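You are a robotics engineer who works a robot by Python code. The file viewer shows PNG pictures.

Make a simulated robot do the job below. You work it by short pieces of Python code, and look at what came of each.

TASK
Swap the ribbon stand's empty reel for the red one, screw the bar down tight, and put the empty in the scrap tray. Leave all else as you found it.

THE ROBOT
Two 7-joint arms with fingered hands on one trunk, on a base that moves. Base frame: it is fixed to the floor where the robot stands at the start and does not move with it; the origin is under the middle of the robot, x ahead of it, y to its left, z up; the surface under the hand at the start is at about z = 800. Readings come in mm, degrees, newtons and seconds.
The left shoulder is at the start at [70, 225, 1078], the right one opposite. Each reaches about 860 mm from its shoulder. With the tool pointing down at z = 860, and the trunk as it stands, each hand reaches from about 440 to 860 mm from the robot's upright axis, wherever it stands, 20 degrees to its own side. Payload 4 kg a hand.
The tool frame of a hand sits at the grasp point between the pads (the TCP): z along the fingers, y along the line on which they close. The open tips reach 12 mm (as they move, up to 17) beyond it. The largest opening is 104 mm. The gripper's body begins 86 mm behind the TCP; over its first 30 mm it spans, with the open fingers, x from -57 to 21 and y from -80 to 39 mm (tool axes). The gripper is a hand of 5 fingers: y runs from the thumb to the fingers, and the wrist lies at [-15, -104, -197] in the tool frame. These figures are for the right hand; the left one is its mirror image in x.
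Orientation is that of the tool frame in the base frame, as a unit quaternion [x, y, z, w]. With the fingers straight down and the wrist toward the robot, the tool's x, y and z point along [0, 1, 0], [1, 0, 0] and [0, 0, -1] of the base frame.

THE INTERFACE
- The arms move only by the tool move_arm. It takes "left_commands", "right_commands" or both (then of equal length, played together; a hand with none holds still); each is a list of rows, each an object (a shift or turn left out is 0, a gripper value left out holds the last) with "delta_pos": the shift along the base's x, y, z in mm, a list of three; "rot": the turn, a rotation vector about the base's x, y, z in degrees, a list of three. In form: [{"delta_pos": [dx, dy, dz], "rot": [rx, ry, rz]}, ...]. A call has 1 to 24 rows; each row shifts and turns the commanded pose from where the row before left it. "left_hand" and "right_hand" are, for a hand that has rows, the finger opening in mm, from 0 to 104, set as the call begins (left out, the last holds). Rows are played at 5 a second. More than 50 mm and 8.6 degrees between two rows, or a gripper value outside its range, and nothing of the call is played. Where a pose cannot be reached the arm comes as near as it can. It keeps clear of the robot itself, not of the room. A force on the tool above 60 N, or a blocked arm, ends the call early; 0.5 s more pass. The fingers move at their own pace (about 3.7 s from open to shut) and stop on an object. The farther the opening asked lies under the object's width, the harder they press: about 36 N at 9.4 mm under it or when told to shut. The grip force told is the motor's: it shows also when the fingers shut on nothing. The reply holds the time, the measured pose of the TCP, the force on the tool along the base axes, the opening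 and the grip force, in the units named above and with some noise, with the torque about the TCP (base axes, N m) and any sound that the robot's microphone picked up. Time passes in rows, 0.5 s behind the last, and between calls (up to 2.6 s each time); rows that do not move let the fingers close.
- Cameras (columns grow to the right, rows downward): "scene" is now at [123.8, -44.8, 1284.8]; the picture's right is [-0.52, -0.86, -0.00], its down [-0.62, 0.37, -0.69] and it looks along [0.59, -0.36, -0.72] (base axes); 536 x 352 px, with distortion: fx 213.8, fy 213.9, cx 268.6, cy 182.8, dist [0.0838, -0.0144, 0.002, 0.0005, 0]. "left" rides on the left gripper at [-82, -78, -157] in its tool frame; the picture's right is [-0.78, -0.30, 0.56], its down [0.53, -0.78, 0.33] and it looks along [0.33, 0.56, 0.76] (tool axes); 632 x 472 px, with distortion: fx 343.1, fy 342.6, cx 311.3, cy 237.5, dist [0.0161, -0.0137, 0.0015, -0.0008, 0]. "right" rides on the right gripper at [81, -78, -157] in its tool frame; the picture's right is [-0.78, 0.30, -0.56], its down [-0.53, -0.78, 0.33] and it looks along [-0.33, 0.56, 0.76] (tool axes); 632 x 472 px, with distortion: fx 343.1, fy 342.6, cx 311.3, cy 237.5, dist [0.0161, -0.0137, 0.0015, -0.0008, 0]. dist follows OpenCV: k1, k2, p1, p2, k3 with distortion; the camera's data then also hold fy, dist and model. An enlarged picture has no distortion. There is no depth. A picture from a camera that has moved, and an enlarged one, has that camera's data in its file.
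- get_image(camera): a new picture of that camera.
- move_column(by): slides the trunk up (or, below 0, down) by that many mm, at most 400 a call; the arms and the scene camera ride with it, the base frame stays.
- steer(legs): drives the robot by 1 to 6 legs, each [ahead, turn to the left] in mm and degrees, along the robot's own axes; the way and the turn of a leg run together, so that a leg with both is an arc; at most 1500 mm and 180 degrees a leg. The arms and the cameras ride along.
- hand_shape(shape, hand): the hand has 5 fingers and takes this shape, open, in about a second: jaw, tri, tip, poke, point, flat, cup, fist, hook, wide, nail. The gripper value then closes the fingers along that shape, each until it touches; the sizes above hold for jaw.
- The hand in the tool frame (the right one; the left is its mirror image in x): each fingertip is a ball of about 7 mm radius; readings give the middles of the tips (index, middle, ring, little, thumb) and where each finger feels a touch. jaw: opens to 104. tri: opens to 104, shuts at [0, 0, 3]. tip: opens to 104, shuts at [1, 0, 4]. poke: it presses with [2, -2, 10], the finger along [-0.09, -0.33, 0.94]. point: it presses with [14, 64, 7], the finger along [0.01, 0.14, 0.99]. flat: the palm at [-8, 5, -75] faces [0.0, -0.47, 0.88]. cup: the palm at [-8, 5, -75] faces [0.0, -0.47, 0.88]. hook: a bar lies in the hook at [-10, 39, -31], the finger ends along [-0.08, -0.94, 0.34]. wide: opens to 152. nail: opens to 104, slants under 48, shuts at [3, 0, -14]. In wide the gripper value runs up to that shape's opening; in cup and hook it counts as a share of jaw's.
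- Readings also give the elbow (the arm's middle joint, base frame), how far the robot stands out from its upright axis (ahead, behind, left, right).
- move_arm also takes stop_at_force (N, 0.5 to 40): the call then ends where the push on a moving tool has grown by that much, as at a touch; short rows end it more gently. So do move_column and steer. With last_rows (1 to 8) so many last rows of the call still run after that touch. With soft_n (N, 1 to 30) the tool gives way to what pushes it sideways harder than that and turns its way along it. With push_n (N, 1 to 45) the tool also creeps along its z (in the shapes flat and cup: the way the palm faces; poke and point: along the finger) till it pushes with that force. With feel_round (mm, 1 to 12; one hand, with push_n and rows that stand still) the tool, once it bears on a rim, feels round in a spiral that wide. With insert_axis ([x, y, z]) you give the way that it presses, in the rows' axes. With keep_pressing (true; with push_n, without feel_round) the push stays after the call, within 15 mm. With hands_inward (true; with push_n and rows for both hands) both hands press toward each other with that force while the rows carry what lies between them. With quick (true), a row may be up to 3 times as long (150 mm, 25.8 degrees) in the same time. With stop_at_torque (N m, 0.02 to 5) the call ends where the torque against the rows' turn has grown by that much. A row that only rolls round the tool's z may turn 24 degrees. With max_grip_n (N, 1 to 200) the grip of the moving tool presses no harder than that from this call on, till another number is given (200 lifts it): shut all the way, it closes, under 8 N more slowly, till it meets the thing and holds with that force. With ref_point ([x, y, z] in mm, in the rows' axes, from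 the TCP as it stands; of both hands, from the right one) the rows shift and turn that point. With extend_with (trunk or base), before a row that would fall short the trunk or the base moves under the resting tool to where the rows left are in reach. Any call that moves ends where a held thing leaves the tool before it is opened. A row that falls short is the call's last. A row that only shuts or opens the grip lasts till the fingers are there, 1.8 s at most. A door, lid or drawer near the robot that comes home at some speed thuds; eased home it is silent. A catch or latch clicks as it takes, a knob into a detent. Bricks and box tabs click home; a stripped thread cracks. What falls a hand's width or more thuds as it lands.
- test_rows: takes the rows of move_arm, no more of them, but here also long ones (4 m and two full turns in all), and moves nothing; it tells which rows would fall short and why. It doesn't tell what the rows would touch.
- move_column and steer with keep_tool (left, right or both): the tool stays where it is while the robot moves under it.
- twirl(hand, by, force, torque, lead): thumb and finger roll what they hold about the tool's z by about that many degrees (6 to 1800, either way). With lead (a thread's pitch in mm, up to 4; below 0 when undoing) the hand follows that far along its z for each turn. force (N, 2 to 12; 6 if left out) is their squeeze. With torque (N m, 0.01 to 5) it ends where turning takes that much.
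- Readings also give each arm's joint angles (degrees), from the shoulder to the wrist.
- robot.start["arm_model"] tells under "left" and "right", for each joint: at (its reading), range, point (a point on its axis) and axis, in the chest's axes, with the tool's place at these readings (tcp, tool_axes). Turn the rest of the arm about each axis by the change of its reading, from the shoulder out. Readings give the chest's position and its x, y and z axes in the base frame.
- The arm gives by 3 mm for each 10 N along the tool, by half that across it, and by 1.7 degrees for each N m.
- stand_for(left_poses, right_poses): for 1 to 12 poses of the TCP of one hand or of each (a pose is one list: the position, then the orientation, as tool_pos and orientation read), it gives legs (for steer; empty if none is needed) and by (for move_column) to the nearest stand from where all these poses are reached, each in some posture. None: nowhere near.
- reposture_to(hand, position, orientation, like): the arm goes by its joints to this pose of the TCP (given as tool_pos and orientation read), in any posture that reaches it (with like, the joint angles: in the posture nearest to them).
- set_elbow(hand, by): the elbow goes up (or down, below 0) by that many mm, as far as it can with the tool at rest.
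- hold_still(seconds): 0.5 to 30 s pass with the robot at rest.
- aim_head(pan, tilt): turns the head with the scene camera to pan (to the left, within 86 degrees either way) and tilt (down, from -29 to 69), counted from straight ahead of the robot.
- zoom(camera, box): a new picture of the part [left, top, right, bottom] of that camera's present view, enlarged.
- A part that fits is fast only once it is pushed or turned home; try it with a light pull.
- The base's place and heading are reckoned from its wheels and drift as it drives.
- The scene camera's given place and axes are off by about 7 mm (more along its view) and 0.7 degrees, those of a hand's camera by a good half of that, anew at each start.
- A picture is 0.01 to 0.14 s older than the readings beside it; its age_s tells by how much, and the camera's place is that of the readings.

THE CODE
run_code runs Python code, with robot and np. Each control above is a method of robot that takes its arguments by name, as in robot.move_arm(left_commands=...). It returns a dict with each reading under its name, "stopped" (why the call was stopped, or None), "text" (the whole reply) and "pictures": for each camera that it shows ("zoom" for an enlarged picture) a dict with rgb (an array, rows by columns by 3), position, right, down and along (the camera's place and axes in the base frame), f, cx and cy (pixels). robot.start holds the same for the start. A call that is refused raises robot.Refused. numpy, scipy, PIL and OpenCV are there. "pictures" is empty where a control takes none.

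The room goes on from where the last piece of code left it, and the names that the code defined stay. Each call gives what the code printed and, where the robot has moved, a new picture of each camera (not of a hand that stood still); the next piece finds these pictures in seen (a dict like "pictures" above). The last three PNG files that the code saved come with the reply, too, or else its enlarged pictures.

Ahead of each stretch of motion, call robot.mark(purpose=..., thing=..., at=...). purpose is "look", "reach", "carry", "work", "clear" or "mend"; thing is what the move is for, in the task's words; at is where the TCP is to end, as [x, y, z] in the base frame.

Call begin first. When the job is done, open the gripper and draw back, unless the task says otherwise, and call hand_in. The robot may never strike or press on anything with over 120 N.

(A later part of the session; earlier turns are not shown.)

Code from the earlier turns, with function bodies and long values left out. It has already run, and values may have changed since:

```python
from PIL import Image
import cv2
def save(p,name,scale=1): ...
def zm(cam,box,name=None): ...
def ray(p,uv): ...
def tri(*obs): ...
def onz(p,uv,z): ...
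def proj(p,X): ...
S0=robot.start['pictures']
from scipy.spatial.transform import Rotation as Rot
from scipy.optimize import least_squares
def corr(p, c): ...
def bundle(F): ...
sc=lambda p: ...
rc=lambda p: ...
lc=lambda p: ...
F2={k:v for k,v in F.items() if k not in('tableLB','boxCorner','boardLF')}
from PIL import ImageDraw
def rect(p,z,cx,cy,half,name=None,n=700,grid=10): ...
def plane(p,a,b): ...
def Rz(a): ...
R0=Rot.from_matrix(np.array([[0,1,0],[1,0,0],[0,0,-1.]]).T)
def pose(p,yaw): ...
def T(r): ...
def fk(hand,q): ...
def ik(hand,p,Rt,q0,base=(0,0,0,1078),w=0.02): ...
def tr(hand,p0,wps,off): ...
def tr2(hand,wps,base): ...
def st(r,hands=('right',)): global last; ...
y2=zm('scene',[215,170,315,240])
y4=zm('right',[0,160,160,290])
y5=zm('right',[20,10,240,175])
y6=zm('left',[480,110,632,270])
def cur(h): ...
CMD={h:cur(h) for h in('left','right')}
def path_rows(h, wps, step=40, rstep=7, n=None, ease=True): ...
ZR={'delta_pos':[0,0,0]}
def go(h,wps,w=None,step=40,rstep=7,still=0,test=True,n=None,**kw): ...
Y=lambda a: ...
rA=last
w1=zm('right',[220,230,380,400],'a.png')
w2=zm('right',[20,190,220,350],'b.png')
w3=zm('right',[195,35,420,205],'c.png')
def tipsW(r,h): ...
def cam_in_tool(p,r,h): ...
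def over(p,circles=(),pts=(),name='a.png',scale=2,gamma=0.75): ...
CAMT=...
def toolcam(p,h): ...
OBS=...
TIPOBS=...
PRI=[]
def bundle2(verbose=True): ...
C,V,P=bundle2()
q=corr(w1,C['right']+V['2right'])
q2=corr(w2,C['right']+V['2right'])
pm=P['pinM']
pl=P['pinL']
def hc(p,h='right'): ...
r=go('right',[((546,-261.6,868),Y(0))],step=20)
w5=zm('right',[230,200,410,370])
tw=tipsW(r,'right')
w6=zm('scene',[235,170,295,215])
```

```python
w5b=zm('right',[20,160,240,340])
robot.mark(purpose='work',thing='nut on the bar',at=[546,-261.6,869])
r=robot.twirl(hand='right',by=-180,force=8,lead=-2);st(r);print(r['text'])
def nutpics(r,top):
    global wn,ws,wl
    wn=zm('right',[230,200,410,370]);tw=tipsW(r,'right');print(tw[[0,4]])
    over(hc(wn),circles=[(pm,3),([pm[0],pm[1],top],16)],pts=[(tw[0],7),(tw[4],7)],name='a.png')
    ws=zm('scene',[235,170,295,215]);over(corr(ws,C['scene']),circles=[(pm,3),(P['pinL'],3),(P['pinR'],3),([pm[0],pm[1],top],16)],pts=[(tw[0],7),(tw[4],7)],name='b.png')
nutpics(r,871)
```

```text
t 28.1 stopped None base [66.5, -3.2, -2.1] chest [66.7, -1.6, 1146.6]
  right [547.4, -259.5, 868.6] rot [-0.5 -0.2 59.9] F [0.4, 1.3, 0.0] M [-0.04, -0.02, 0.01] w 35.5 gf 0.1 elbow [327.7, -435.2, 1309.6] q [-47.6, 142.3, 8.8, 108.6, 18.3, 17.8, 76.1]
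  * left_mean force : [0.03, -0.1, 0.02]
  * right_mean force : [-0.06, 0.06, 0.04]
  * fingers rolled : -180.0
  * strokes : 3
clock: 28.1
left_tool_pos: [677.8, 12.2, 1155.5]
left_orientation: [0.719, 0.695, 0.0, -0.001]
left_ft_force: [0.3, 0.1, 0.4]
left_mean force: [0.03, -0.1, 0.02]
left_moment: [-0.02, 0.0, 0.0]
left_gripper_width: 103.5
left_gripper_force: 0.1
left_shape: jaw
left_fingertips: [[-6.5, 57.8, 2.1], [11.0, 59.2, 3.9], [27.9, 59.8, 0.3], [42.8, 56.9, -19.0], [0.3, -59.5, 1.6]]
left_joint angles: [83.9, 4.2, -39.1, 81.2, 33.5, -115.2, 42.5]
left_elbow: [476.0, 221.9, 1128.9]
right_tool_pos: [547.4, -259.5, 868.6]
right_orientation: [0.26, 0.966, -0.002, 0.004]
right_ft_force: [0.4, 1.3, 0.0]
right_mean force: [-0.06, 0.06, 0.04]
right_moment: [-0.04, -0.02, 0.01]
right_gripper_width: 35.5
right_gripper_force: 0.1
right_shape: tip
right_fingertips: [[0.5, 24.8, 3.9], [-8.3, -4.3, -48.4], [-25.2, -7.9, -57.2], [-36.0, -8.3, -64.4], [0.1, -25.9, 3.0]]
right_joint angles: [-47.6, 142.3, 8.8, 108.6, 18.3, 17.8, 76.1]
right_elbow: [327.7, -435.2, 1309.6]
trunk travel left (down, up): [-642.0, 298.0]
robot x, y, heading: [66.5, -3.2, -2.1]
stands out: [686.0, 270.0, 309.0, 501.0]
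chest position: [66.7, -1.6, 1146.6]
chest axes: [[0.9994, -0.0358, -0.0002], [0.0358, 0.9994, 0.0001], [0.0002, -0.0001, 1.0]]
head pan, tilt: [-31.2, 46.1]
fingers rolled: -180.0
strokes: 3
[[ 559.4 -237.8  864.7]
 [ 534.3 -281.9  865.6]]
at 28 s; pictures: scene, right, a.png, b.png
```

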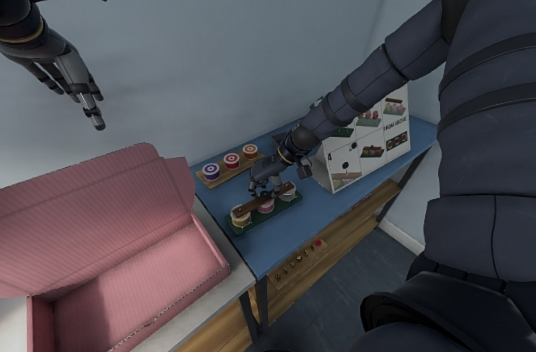

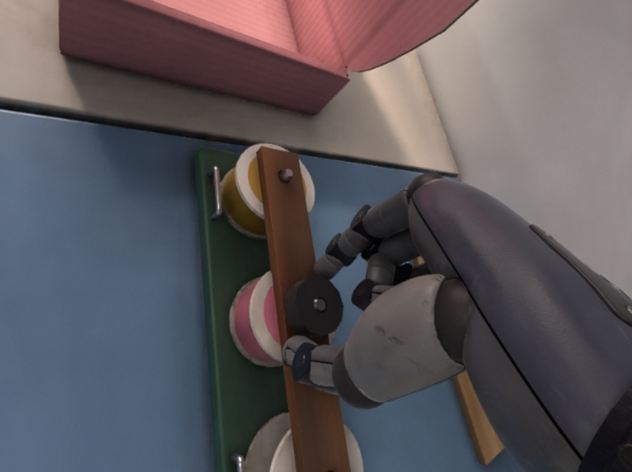

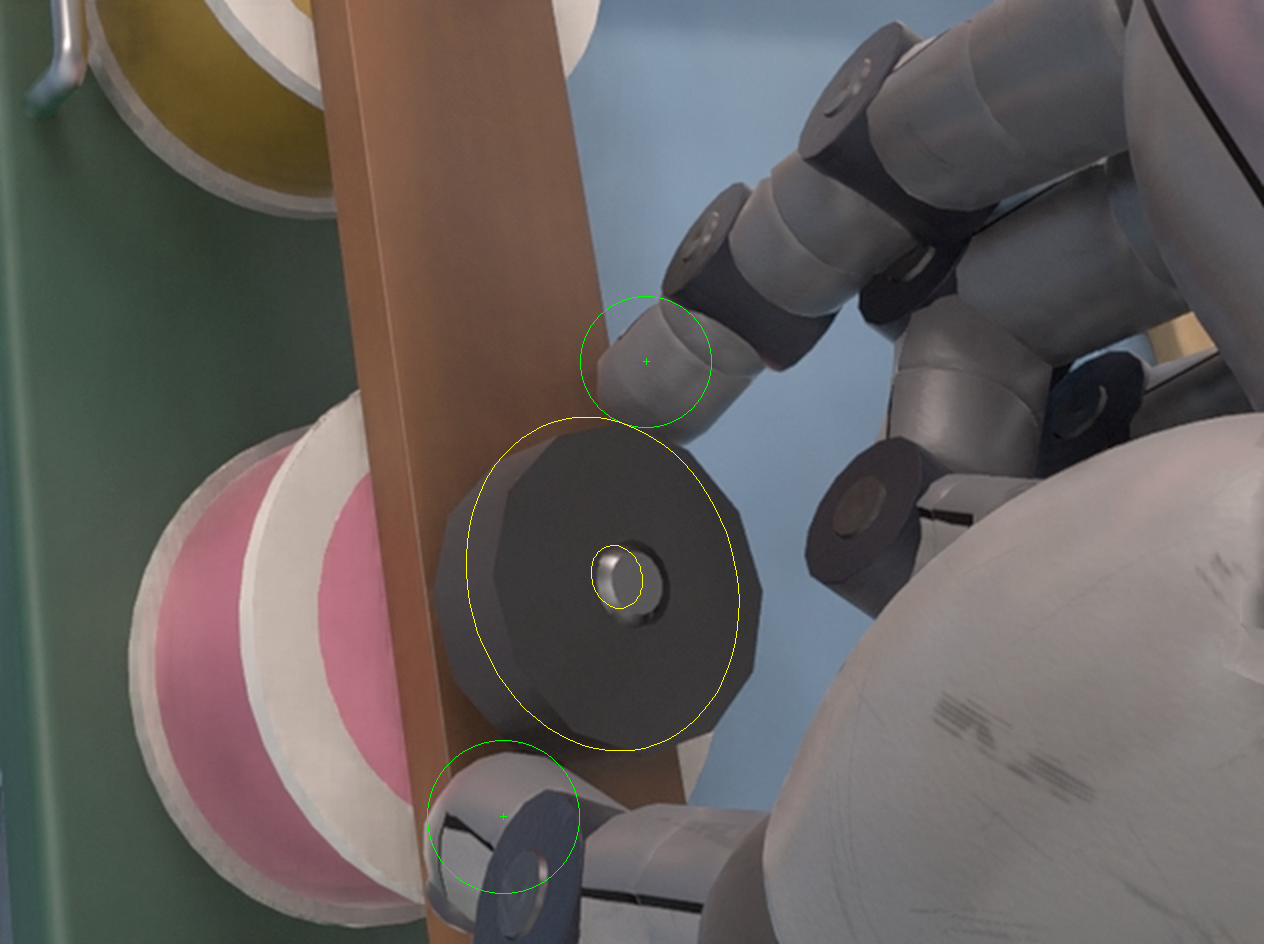

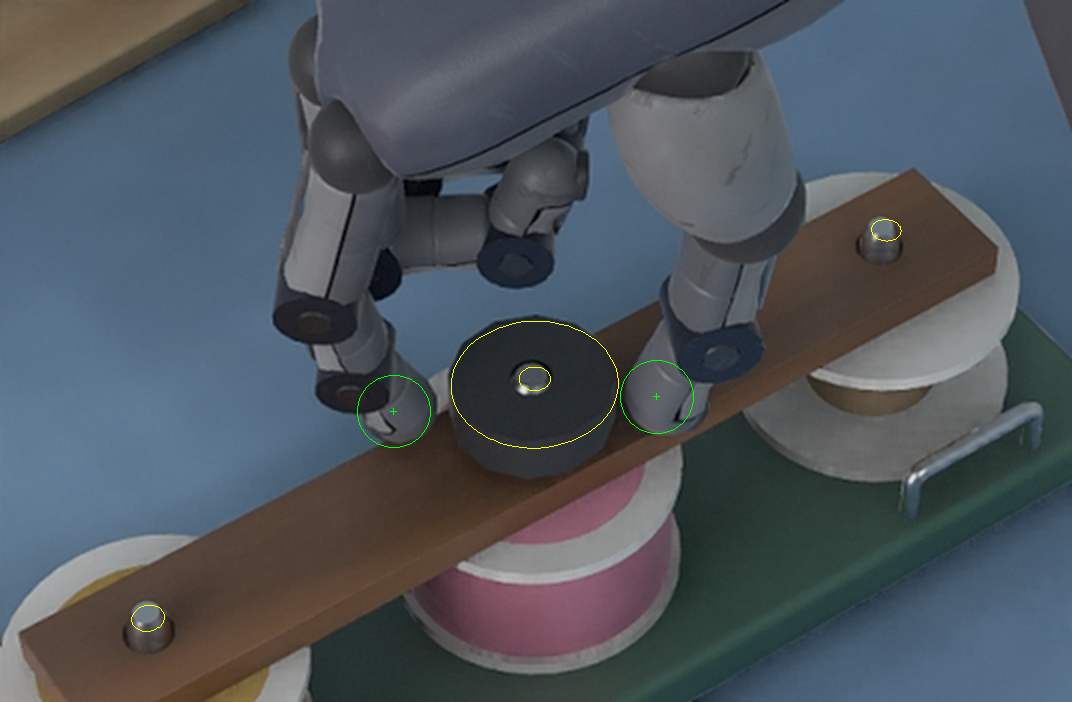

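```python
rC=last;wC=wn;wC2=zm('right',[230,130,330,230])
def crop(p,box,s=6,g=0.55):
    a=np.asarray(p['rgb'])[box[1]:box[3],box[0]:box[2]];a=(255*(a/255.)**g).astype(np.uint8)
    return cv2.resize(a,None,fx=s,fy=s,interpolation=cv2.INTER_CUBIC)
Image.fromarray(np.hstack([crop(w6,(215,150,320,250)),crop(ws,(215,150,320,250))])).save('a.png')
Image.fromarray(np.hstack([crop(w5,(285,255,345,320),10),crop(wn,(285,255,345,320),10)])).save('b.png')
save(wC2,'c.png')
```

```text
at 28 s; pictures: a.png, b.png, c.png
```

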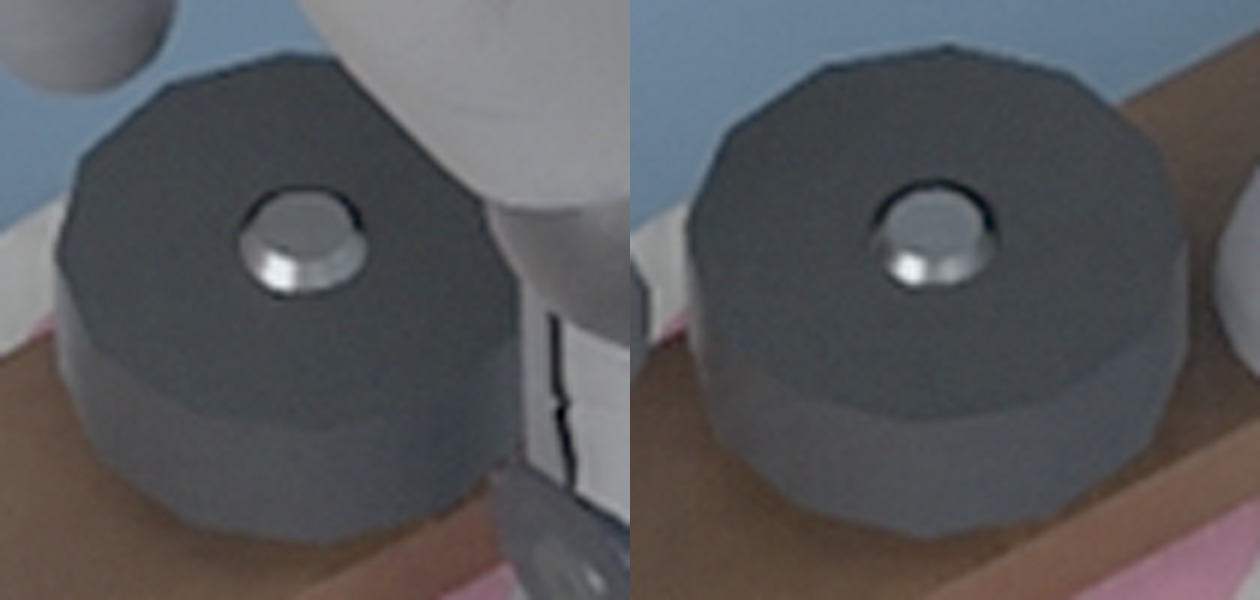

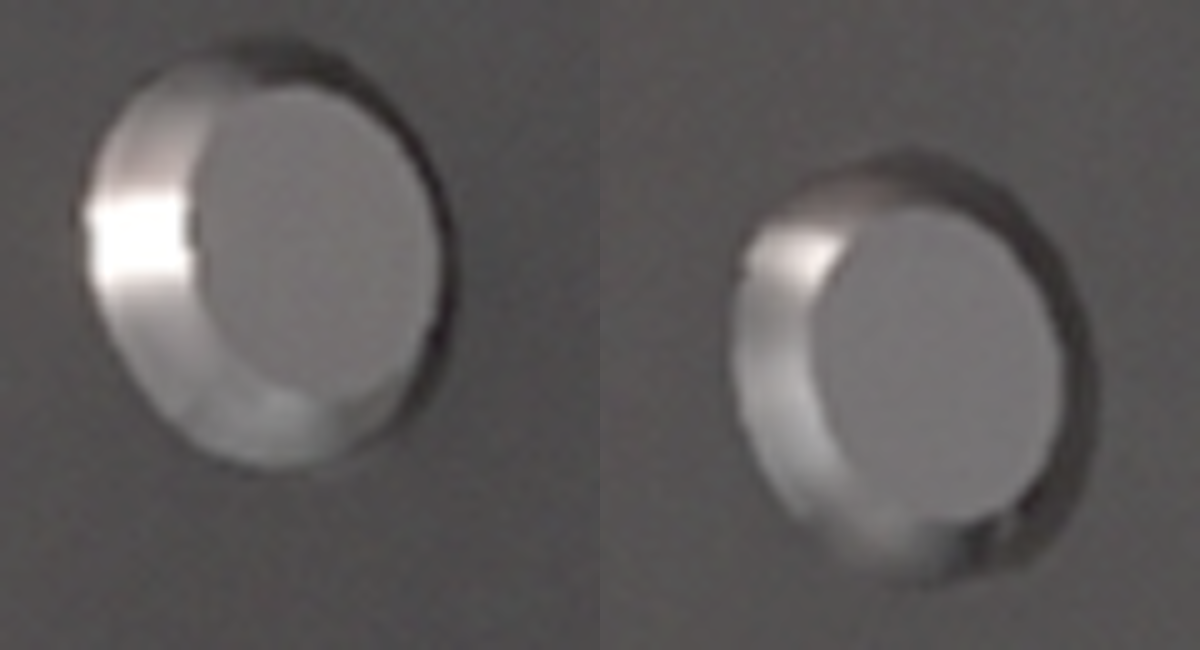

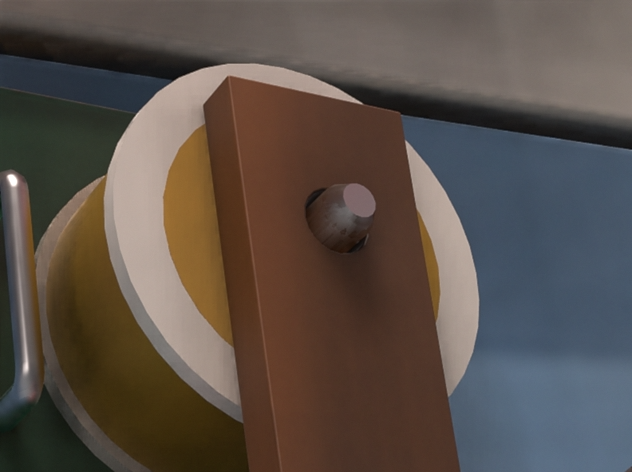

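```python
OBS+=[('pinM','right','3right',w5,(316.3,278.8)),('pinM','right','4right',wC,(318.3,291)),('pinL','right','4right',wC2,(359,200)),('barLF','right','4right',wC2,(229,75)),('barLB','right','4right',wC2,(400,112))]
def rel(h,d=(0,0,0),yaw=0,n=1,still=0,w=None,**kw):
    rows=[{'delta_pos':[float(x)/n for x in d],'rot':[0,0,yaw/n]}]*n+[ZR]*still
    a={h+'_commands':rows};a.update(kw)
    if w is not None:a[h+'_hand']=w
    r=robot.move_arm(**a);st(r,(h,))
    CMD[h]=(CMD[h][0]+np.array(d,float),Rz(yaw)*CMD[h][1]) if not r['stopped'] else cur(h)
    return r
CMD['right']=cur('right')
robot.mark(purpose='work',thing='nut on the bar',at=[547,-260,874])
r=rel('right',yaw=-60,n=4,w=40)
r=robot.twirl(hand='right',by=-1080,force=6,lead=-1.5);st(r)
nutpics(r,877)
```

```text
t 29.3 stopped None base [66.5, -3.2, -2.1] chest [66.7, -0.8, 1147.2]
  right [547.3, -259.3, 868.9] rot [-0.1  0.1 -0.2] F [0.0, 0.3, 0.1] M [-0.03, -0.01, 0.06] w 39.1 gf 0.0 elbow [321.1, -453.7, 1288.3] q [-50.5, 137.0, 22.1, 126.1, 37.8, -39.7, 105.7]
  * right joints allow a turn about the tool's z of : [60.0, -130.0]
t 90.2 stopped None base [66.5, -3.2, -2.1] chest [67.9, -1.9, 1149.4]
  right [546.4, -259.2, 872.2] rot [ -0.7  -0.5 110. ] F [0.4, 0.5, 0.8] M [-0.02, 0.01, -0.01] w 39.8 gf 0.1 elbow [370.8, -416.0, 1274.2] q [-59.2, 146.0, 20.3, 88.2, -5.5, 55.8, 59.4]
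  * left_mean force : [-0.1, -0.09, -0.07]
  * right_mean force : [-0.32, 0.12, -0.55]
  * fingers rolled : -590.0
  * strokes : 7
[[ 537.3 -235.5  868.1]
 [ 556.4 -284.8  869.3]]
at 90 s; pictures: scene, right, a.png, b.png
```

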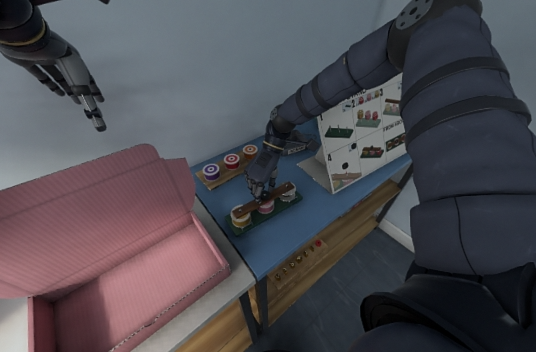

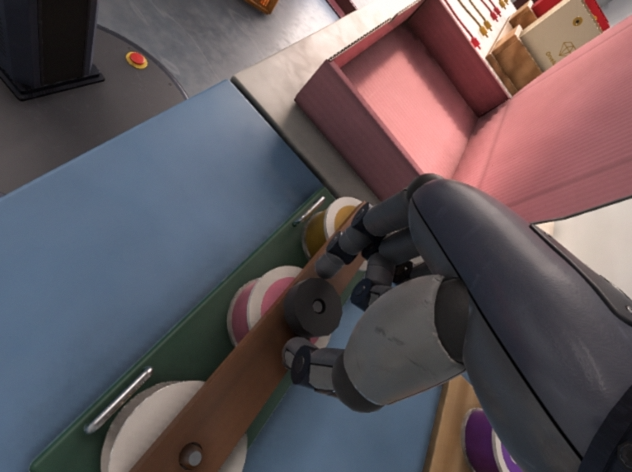

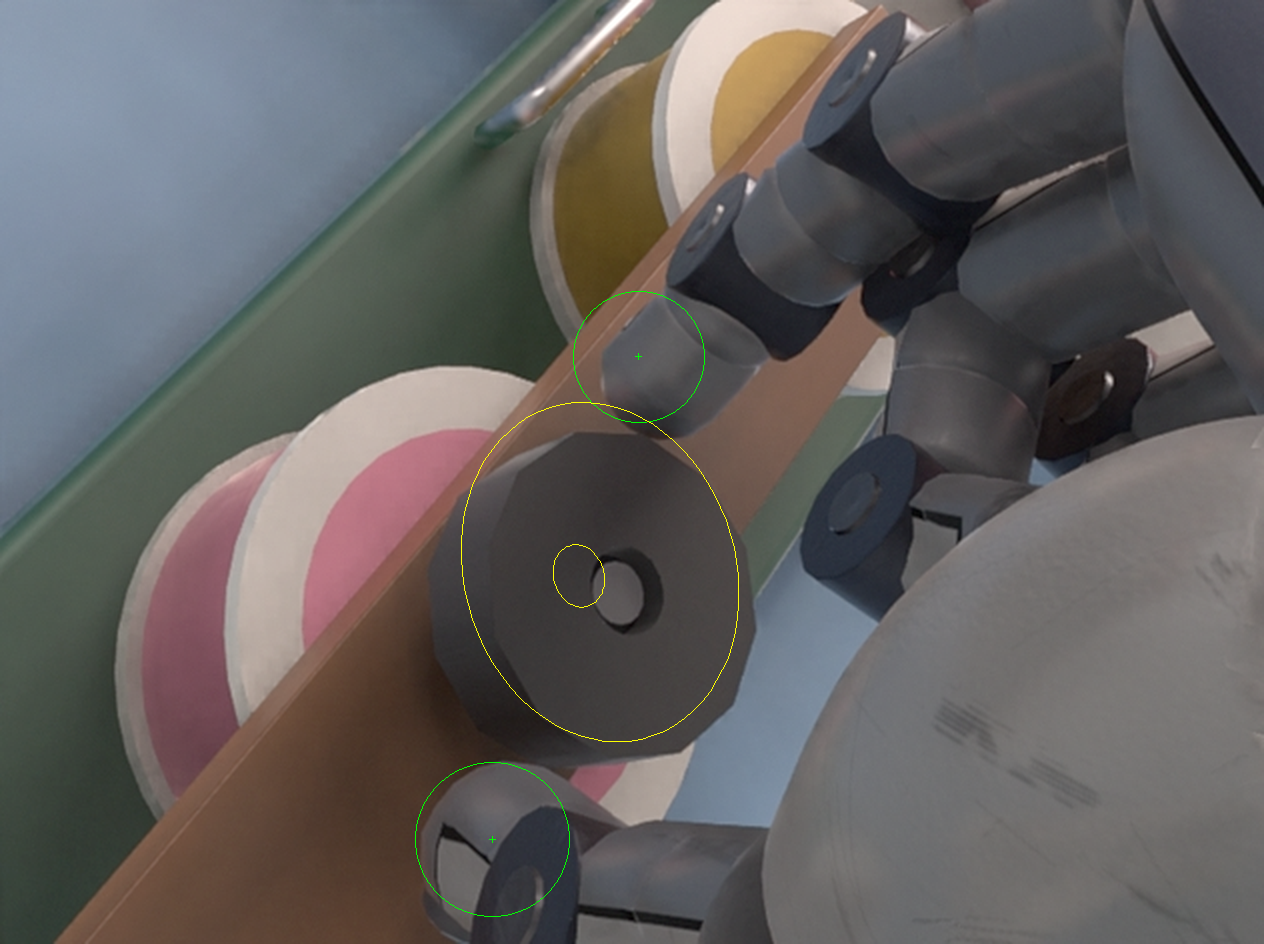

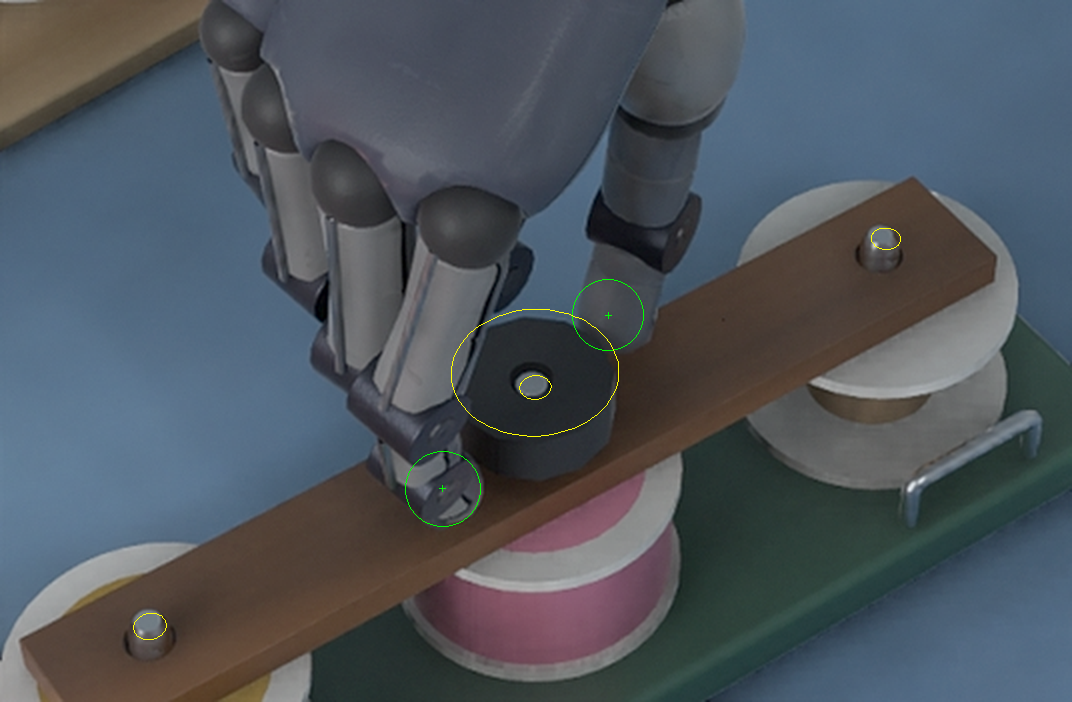

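```python
print(r['text'][-300:])
rD=r;wD=wn;wD2=zm('right',[130,400,250,472]);save(wD2,'c.png')
robot.mark(purpose='work',thing='nut on the bar',at=[547,-260,875])
r=robot.twirl(hand='right',by=-1080,force=6,lead=-1.5);st(r);print(r['text'][-200:])
nutpics(r,878)
```

```text
(down, up): [-645.0, 295.0]
robot x, y, heading: [66.5, -3.2, -2.1]
stands out: [686.0, 270.0, 309.0, 479.0]
chest position: [67.9, -1.9, 1149.4]
chest axes: [[0.9994, -0.0358, -0.0002], [0.0358, 0.9994, 0.0001], [0.0002, -0.0001, 1.0]]
head pan, tilt: [-31.2, 46.1]
fingers rolled: -590.0
strokes: 7
t 154.9 stopped None base [66.5, -3.1, -2.1] chest [67.1, -1.6, 1147.9]
  right [546.5, -259.9, 873.4] rot [ -0.3  -1.  110.5] F [0.3, 0.1, 0.3] M [-0.01, -0.02, 0.0] w 35.7 gf 0.1 elbow [370.8, -415.3, 1277.8] q [-58.8, 146.6, 19.4, 87.7, -3.9, 56.8, 57.8]
  * left_mean force : [0.02, -0.05, 0.1]
  * right_mean force : [-0.23, 0.23, -0.36]
  * fingers rolled : -480.0
  * strokes : 8
, 476.0]
chest position: [67.1, -1.6, 1147.9]
chest axes: [[0.9994, -0.0358, -0.0002], [0.0358, 0.9994, 0.0001], [0.0002, -0.0001, 1.0]]
head pan, tilt: [-31.2, 46.1]
fingers rolled: -480.0
strokes: 8
[[ 537.6 -234.9  867.8]
 [ 555.9 -286.3  870.3]]
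at 155 s; pictures: scene, right, c.png, a.png, b.png
```

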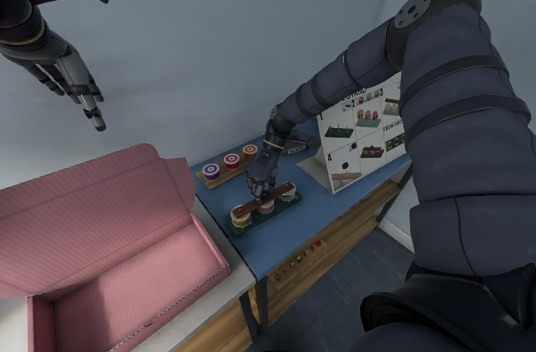

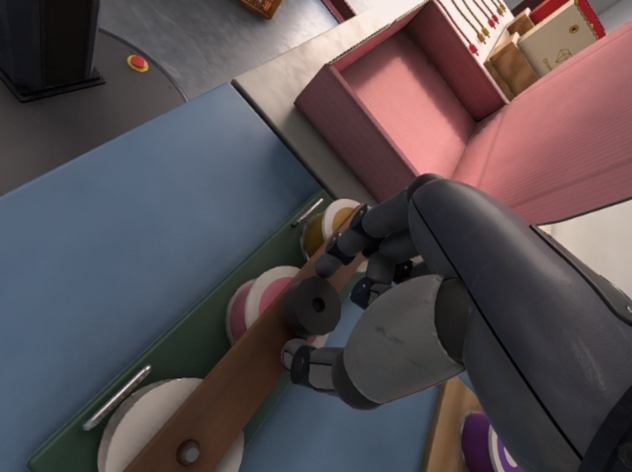

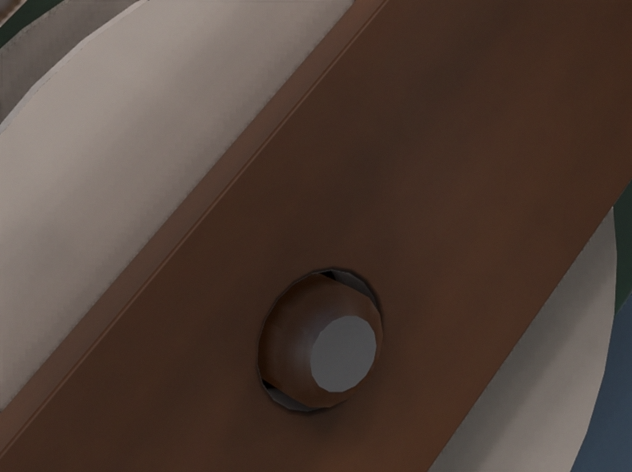

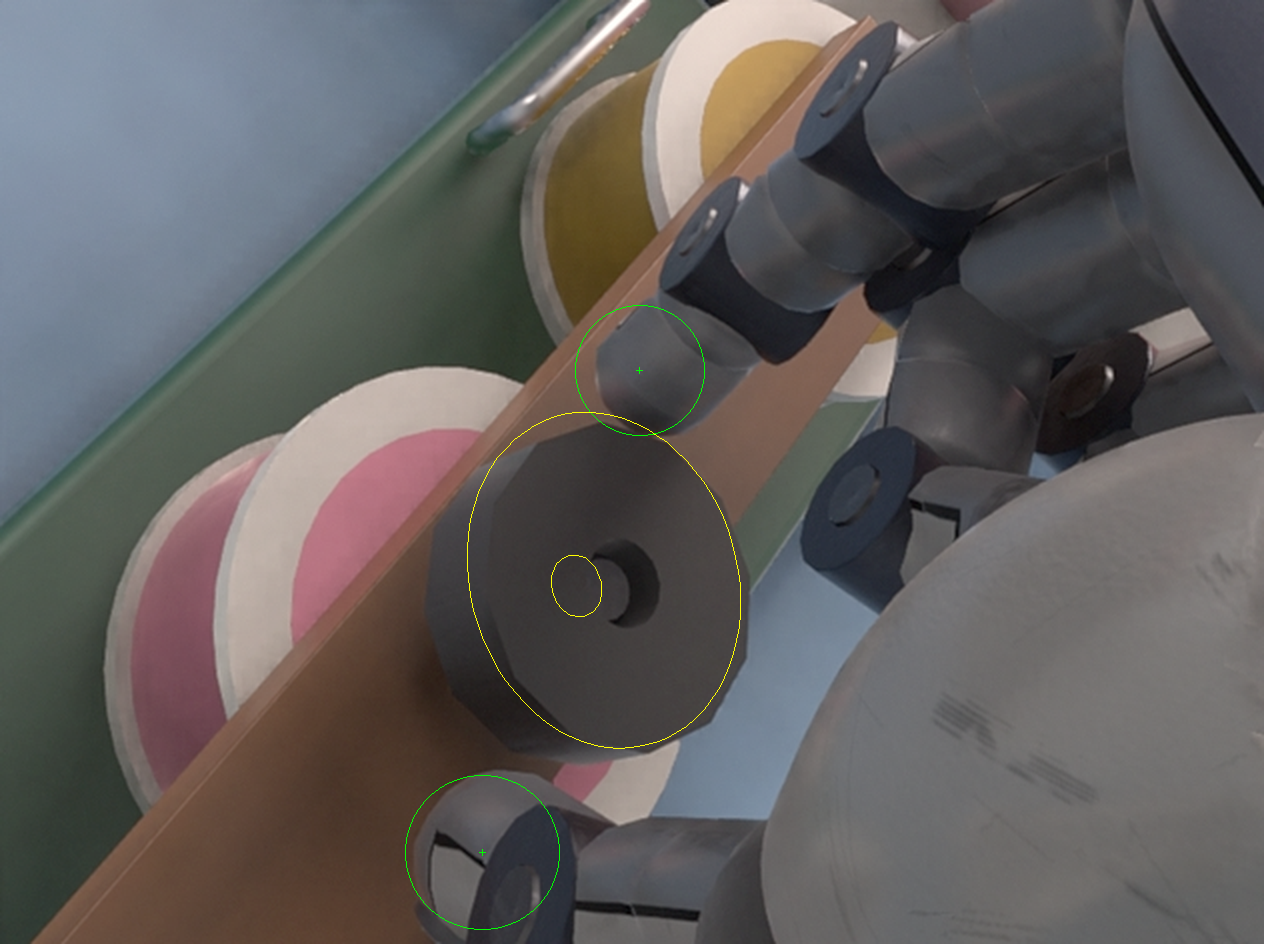

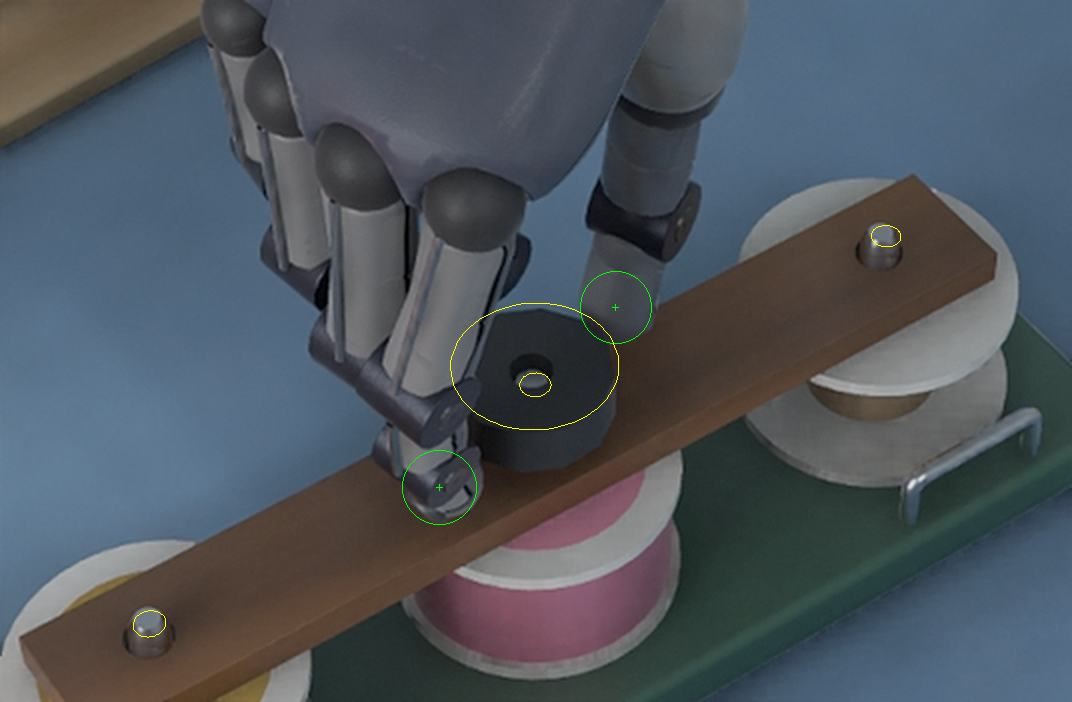

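```python
OBS+=[('pinR','right','5right',wD2,(343.5,353.5)),('pinM','right','5right',wD,(309,296.5))]
def mv(h,rows,w=None,quiet=False,**kw):
    global last
    a={h+'_commands':rows};a.update(kw)
    if w is not None:a[h+'_hand']=w
    r=robot.move_arm(**a)
    if quiet:
        last=r;R=Rot.from_quat(r[h+'_orientation'])*R0.inv()
        print(r['clock'],r['stopped'],r[h+'_tool_pos'],R.as_rotvec(degrees=True),'F',r[h+'_ft_force'],'M',r[h+'_moment'],'w',r[h+'_gripper_width'],'gf',r[h+'_gripper_force'],{k:r[k] for k in r if 'sound' in k or 'heard' in k})
    else: st(r,(h,))
    if r['stopped']: CMD[h]=cur(h)
    else:
        p,R=CMD[h]
        for x in rows: p=p+np.array(x.get('delta_pos',[0,0,0]),float);R=Rot.from_rotvec(x.get('rot',[0,0,0]),degrees=True)*R
        CMD[h]=(p,R)
    return r
roll=lambda a,n:[{'rot':[0,0,a/n]}]*n
CMD['right']=cur('right')
robot.mark(purpose='work',thing='nut on the bar',at=[547,-260,878])
r=mv('right',[ZR]+roll(-130,7),w=42,quiet=True)
r=mv('right',[ZR],w=0,max_grip_n=8,quiet=False)
r=mv('right',roll(120,8),quiet=False)
nutpics(r,878)
```

```text
157.8 None [546.5, -258.9, 873.5] [ -0.9  -0.1 -19.6] F [0.9, -0.3, 0.2] M [0.0, 0.02, 0.02] w 37.5 gf 0.0 {}
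t 159.1 stopped None base [66.5, -3.1, -2.1] chest [67.3, -1.5, 1147.8]
  right [547.1, -259.9, 873.0] rot [ -0.8  -0.2 -19.4] F [1.0, -0.4, -0.1] M [0.0, -0.02, -0.04] w 26.6 gf 7.7 elbow [341.6, -442.1, 1280.6] q [-55.7, 139.6, 30.6, 126.6, 46.4, -57.4, 117.8]
  * left_mean force : [-0.07, -0.04, -0.1]
  * right_mean force : [0.7, -0.02, 0.22]
  * right_touch : [[0.8, 15.8, 4.0], None, None, None, [-0.1, -14.5, 3.2]]
  * right joints allow a turn about the tool's z of : [40.0, -150.0]
t 161.2 stopped None base [66.5, -3.1, -2.2] chest [66.6, -2.0, 1148.3]
  right [547.1, -259.6, 872.5] rot [ -0.2  -0.9 100.7] F [0.0, -0.2, 0.8] M [-0.01, 0.0, -0.03] w 25.3 gf 7.9 elbow [356.2, -434.6, 1271.5] q [-57.8, 141.7, 21.5, 91.7, -7.0, 50.4, 67.3]
  * right_touch : [[0.4, 15.3, 4.2], None, None, None, [-1.2, -15.2, 3.3]]
  * right joints allow a turn about the tool's z of : [160.0, -30.0]
[[ 543.7 -239.7  869.2]
 [ 550.5 -280.2  869.3]]
at 161 s; pictures: scene, right, a.png, b.png
```

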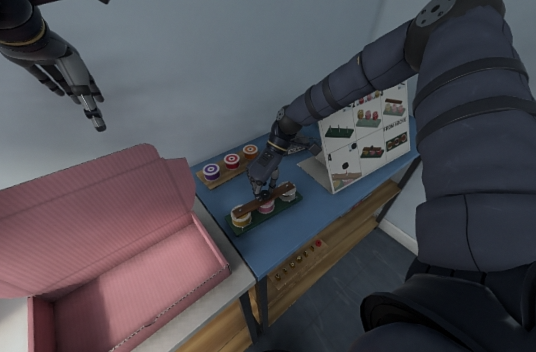

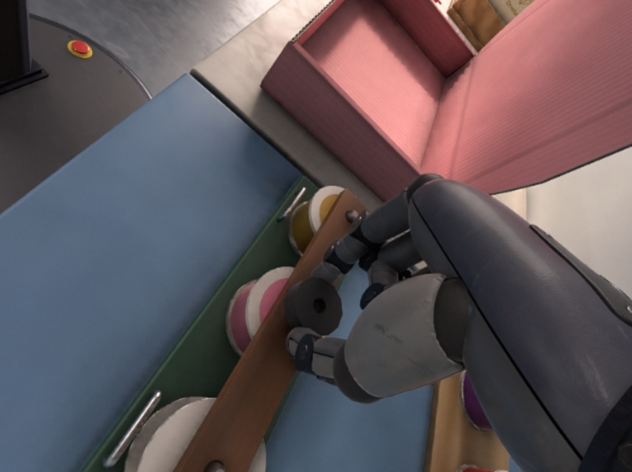

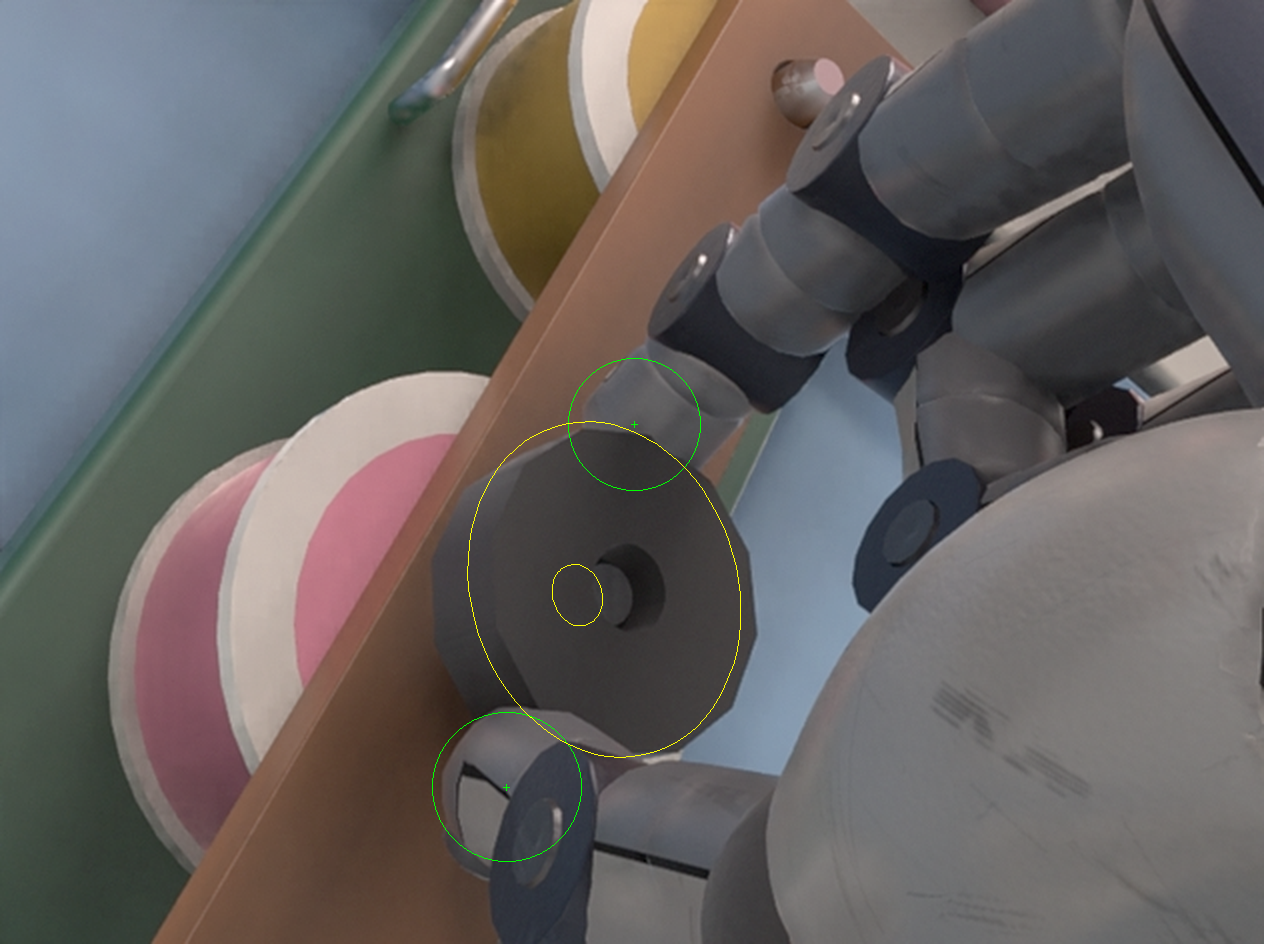

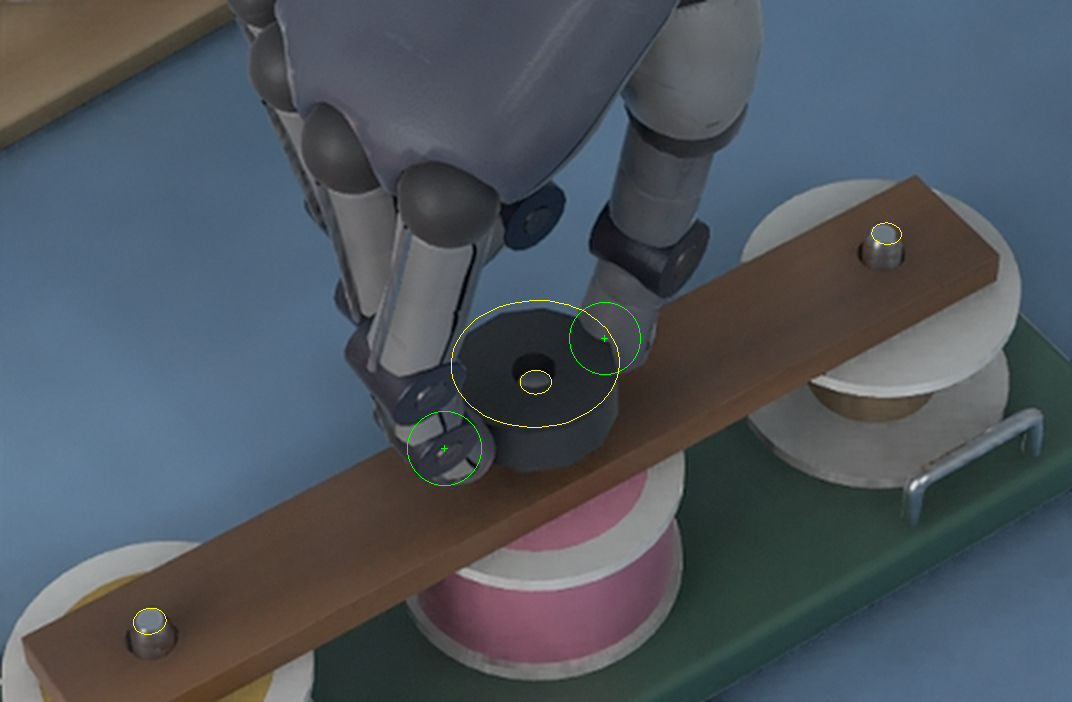

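```python
AX=[]
def unscrew(n,dz=0.5):
    for i in range(n):
        r=mv('right',[{'delta_pos':[0,0,dz]},ZR]+roll(-120,6),w=42,quiet=True)
        if r['stopped']:break
        r=mv('right',[ZR]+roll(120,8),w=0,max_grip_n=8,quiet=True);AX.append(r['right_tool_pos']+r['right_ft_force'])
        if r['stopped'] or np.linalg.norm(r['right_ft_force'])>6 or r['right_gripper_width']<20:break
    return r
r=unscrew(6)
print(r.get('right_touch'))
nutpics(r,880)
```

```text
164.8 None [547.2, -259.7, 874.2] [ -0.9  -0.2 -19.5] F [-0.2, -0.2, -0.8] M [0.0, -0.01, -0.03] w 41.9 gf 0.0 {}
167.9 None [546.9, -259.9, 873.9] [ -0.3  -1.  101.2] F [-2.5, -0.7, 0.1] M [0.0, 0.02, 0.04] w 28.4 gf 8.4 {}
170.8 None [546.3, -258.8, 875.6] [ -0.9   0.1 -19.5] F [0.2, -0.2, 0.3] M [0.0, -0.02, 0.02] w 41.7 gf 0.1 {}
173.9 None [546.2, -259.0, 875.9] [ -0.3  -1.4 101. ] F [-2.2, 0.5, 1.0] M [-0.04, 0.0, -0.02] w 25.9 gf 7.9 {}
176.8 None [547.2, -258.8, 875.5] [ -1.1   0.1 -19.5] F [0.3, 0.1, -0.8] M [-0.01, 0.03, 0.05] w 42.1 gf 0.0 {}
179.9 None [547.2, -258.7, 875.2] [ -0.6  -1.  100.9] F [-2.9, 0.6, 0.4] M [0.02, 0.04, -0.03] w 28.5 gf 8.2 {}
183.0 None [547.5, -258.7, 875.5] [ -1.4  -0.2 -19.4] F [-0.8, 0.4, 0.3] M [-0.01, 0.0, -0.01] w 42.7 gf 0.2 {}
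186.3 None [546.8, -259.3, 876.2] [ -0.2  -1.1 100.9] F [-0.3, -1.3, 1.6] M [-0.02, 0.01, 0.01] w 26.4 gf 7.9 {}
189.2 None [546.9, -259.4, 876.3] [ -1.    0.  -19.5] F [0.6, -0.2, -0.8] M [-0.01, 0.04, -0.03] w 42.5 gf 0.1 {}
192.3 None [546.8, -260.5, 876.7] [ -0.2  -1.1 100.8] F [-0.6, -1.7, 0.5] M [0.04, 0.03, 0.01] w 26.0 gf 8.4 {}
195.4 None [547.4, -257.9, 876.7] [ -1.   -0.3 -19.3] F [-0.2, 0.4, 0.1] M [-0.02, 0.01, 0.01] w 42.1 gf 0.1 {}
198.6 None [547.8, -258.0, 876.9] [ -0.4  -0.9 100.8] F [-0.3, -0.8, -0.2] M [-0.05, -0.02, -0.01] w 25.0 gf 7.8 {}
[[0.1, 14.9, 4.0], None, None, None, [-0.8, -15.7, 3.3]]
[[ 543.7 -238.4  873.3]
 [ 550.9 -278.5  873.5]]
at 199 s; pictures: scene, right, a.png, b.png
```

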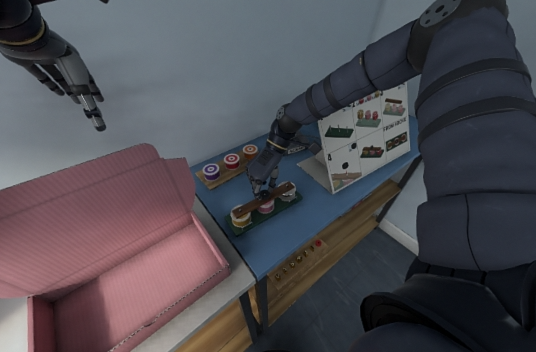

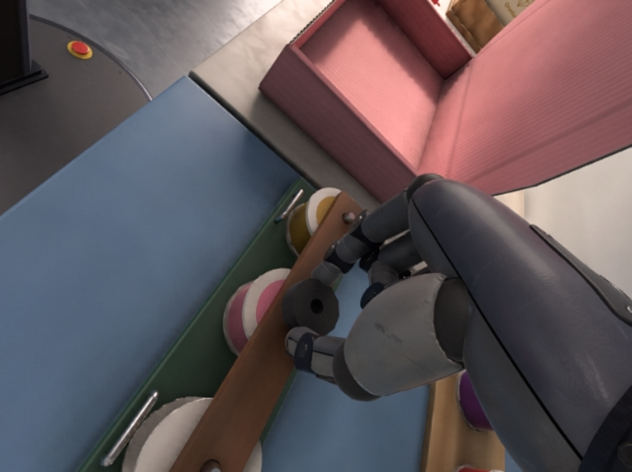

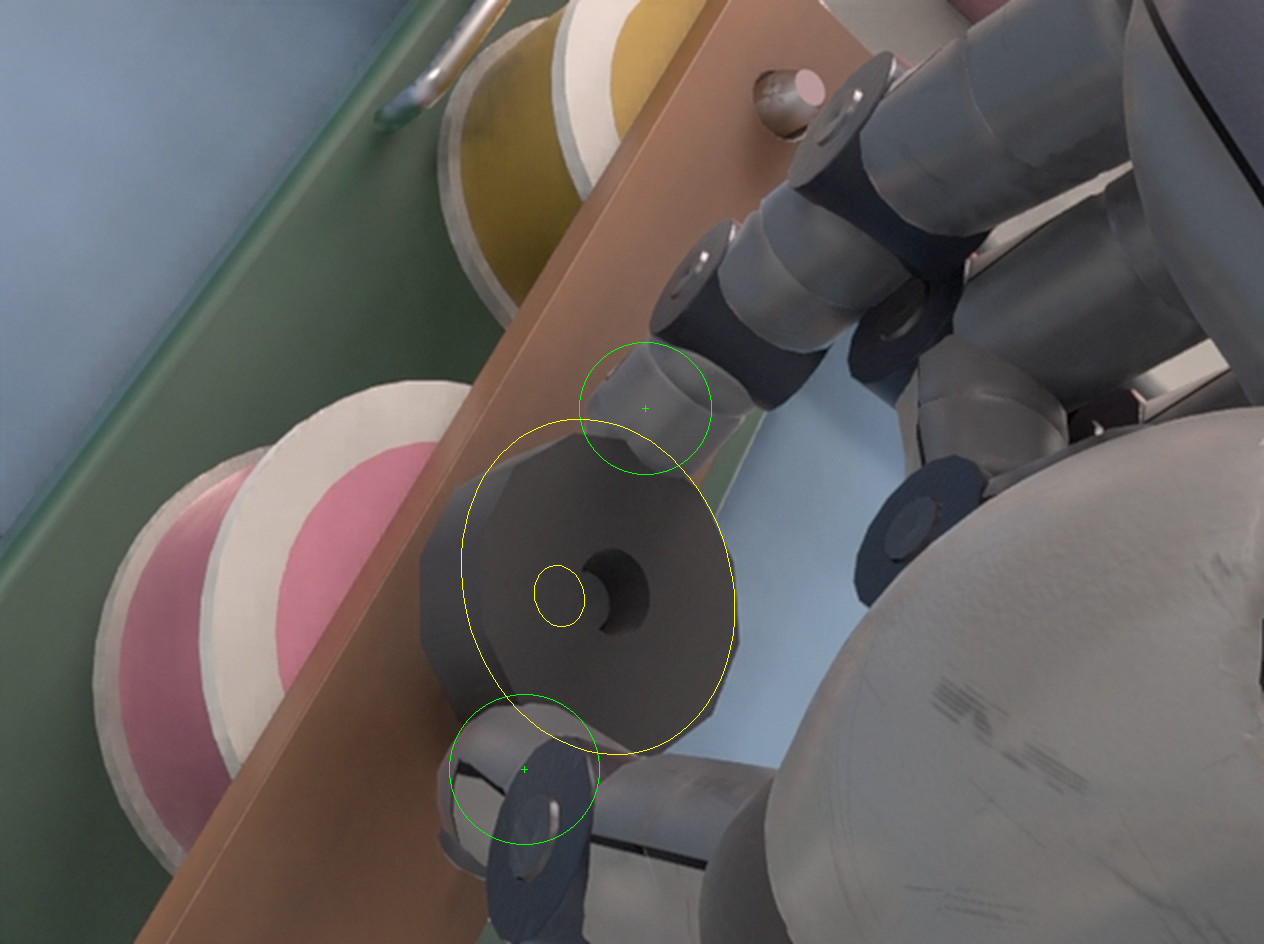

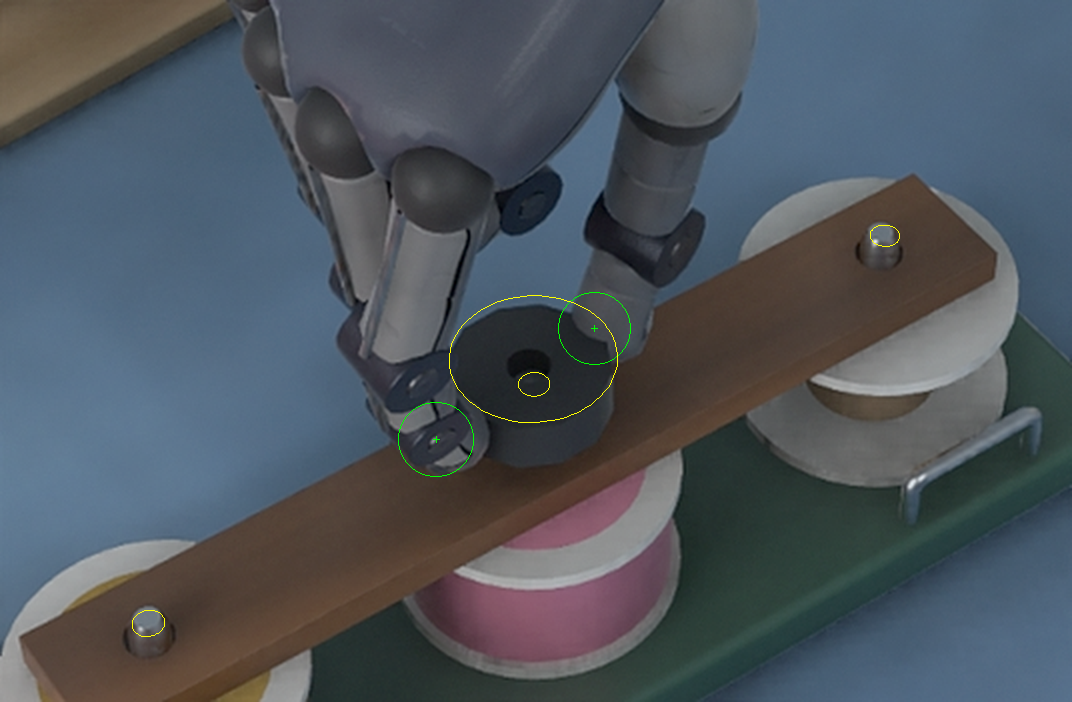

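```python
robot.mark(purpose='work',thing='nut on the bar',at=[547,-259.5,889])
r=mv('right',[{'delta_pos':[0,0,1.5]}]*4+[{'delta_pos':[0,0,3]}]*2,stop_at_force=3.5)
nutpics(r,889)
```

```text
t 200.7 stopped None base [66.5, -3.1, -2.1] chest [67.2, -1.6, 1149.4]
  right [547.8, -260.4, 888.7] rot [ -0.2  -1.1 100.7] F [-0.2, -0.3, -0.5] M [-0.05, -0.01, 0.02] w 25.0 gf 8.2 elbow [349.3, -438.4, 1281.0] q [-56.1, 141.0, 22.3, 92.0, -8.3, 51.7, 69.4]
  * right_touch : [[1.2, 15.5, 3.9], None, None, None, [-2.0, -14.9, 2.8]]
  * right joints allow a turn about the tool's z of : [170.0, -40.0]
[[ 543.8 -240.8  885.2]
 [ 552.9 -281.1  885.3]]
at 201 s; pictures: scene, right, a.png, b.png
```

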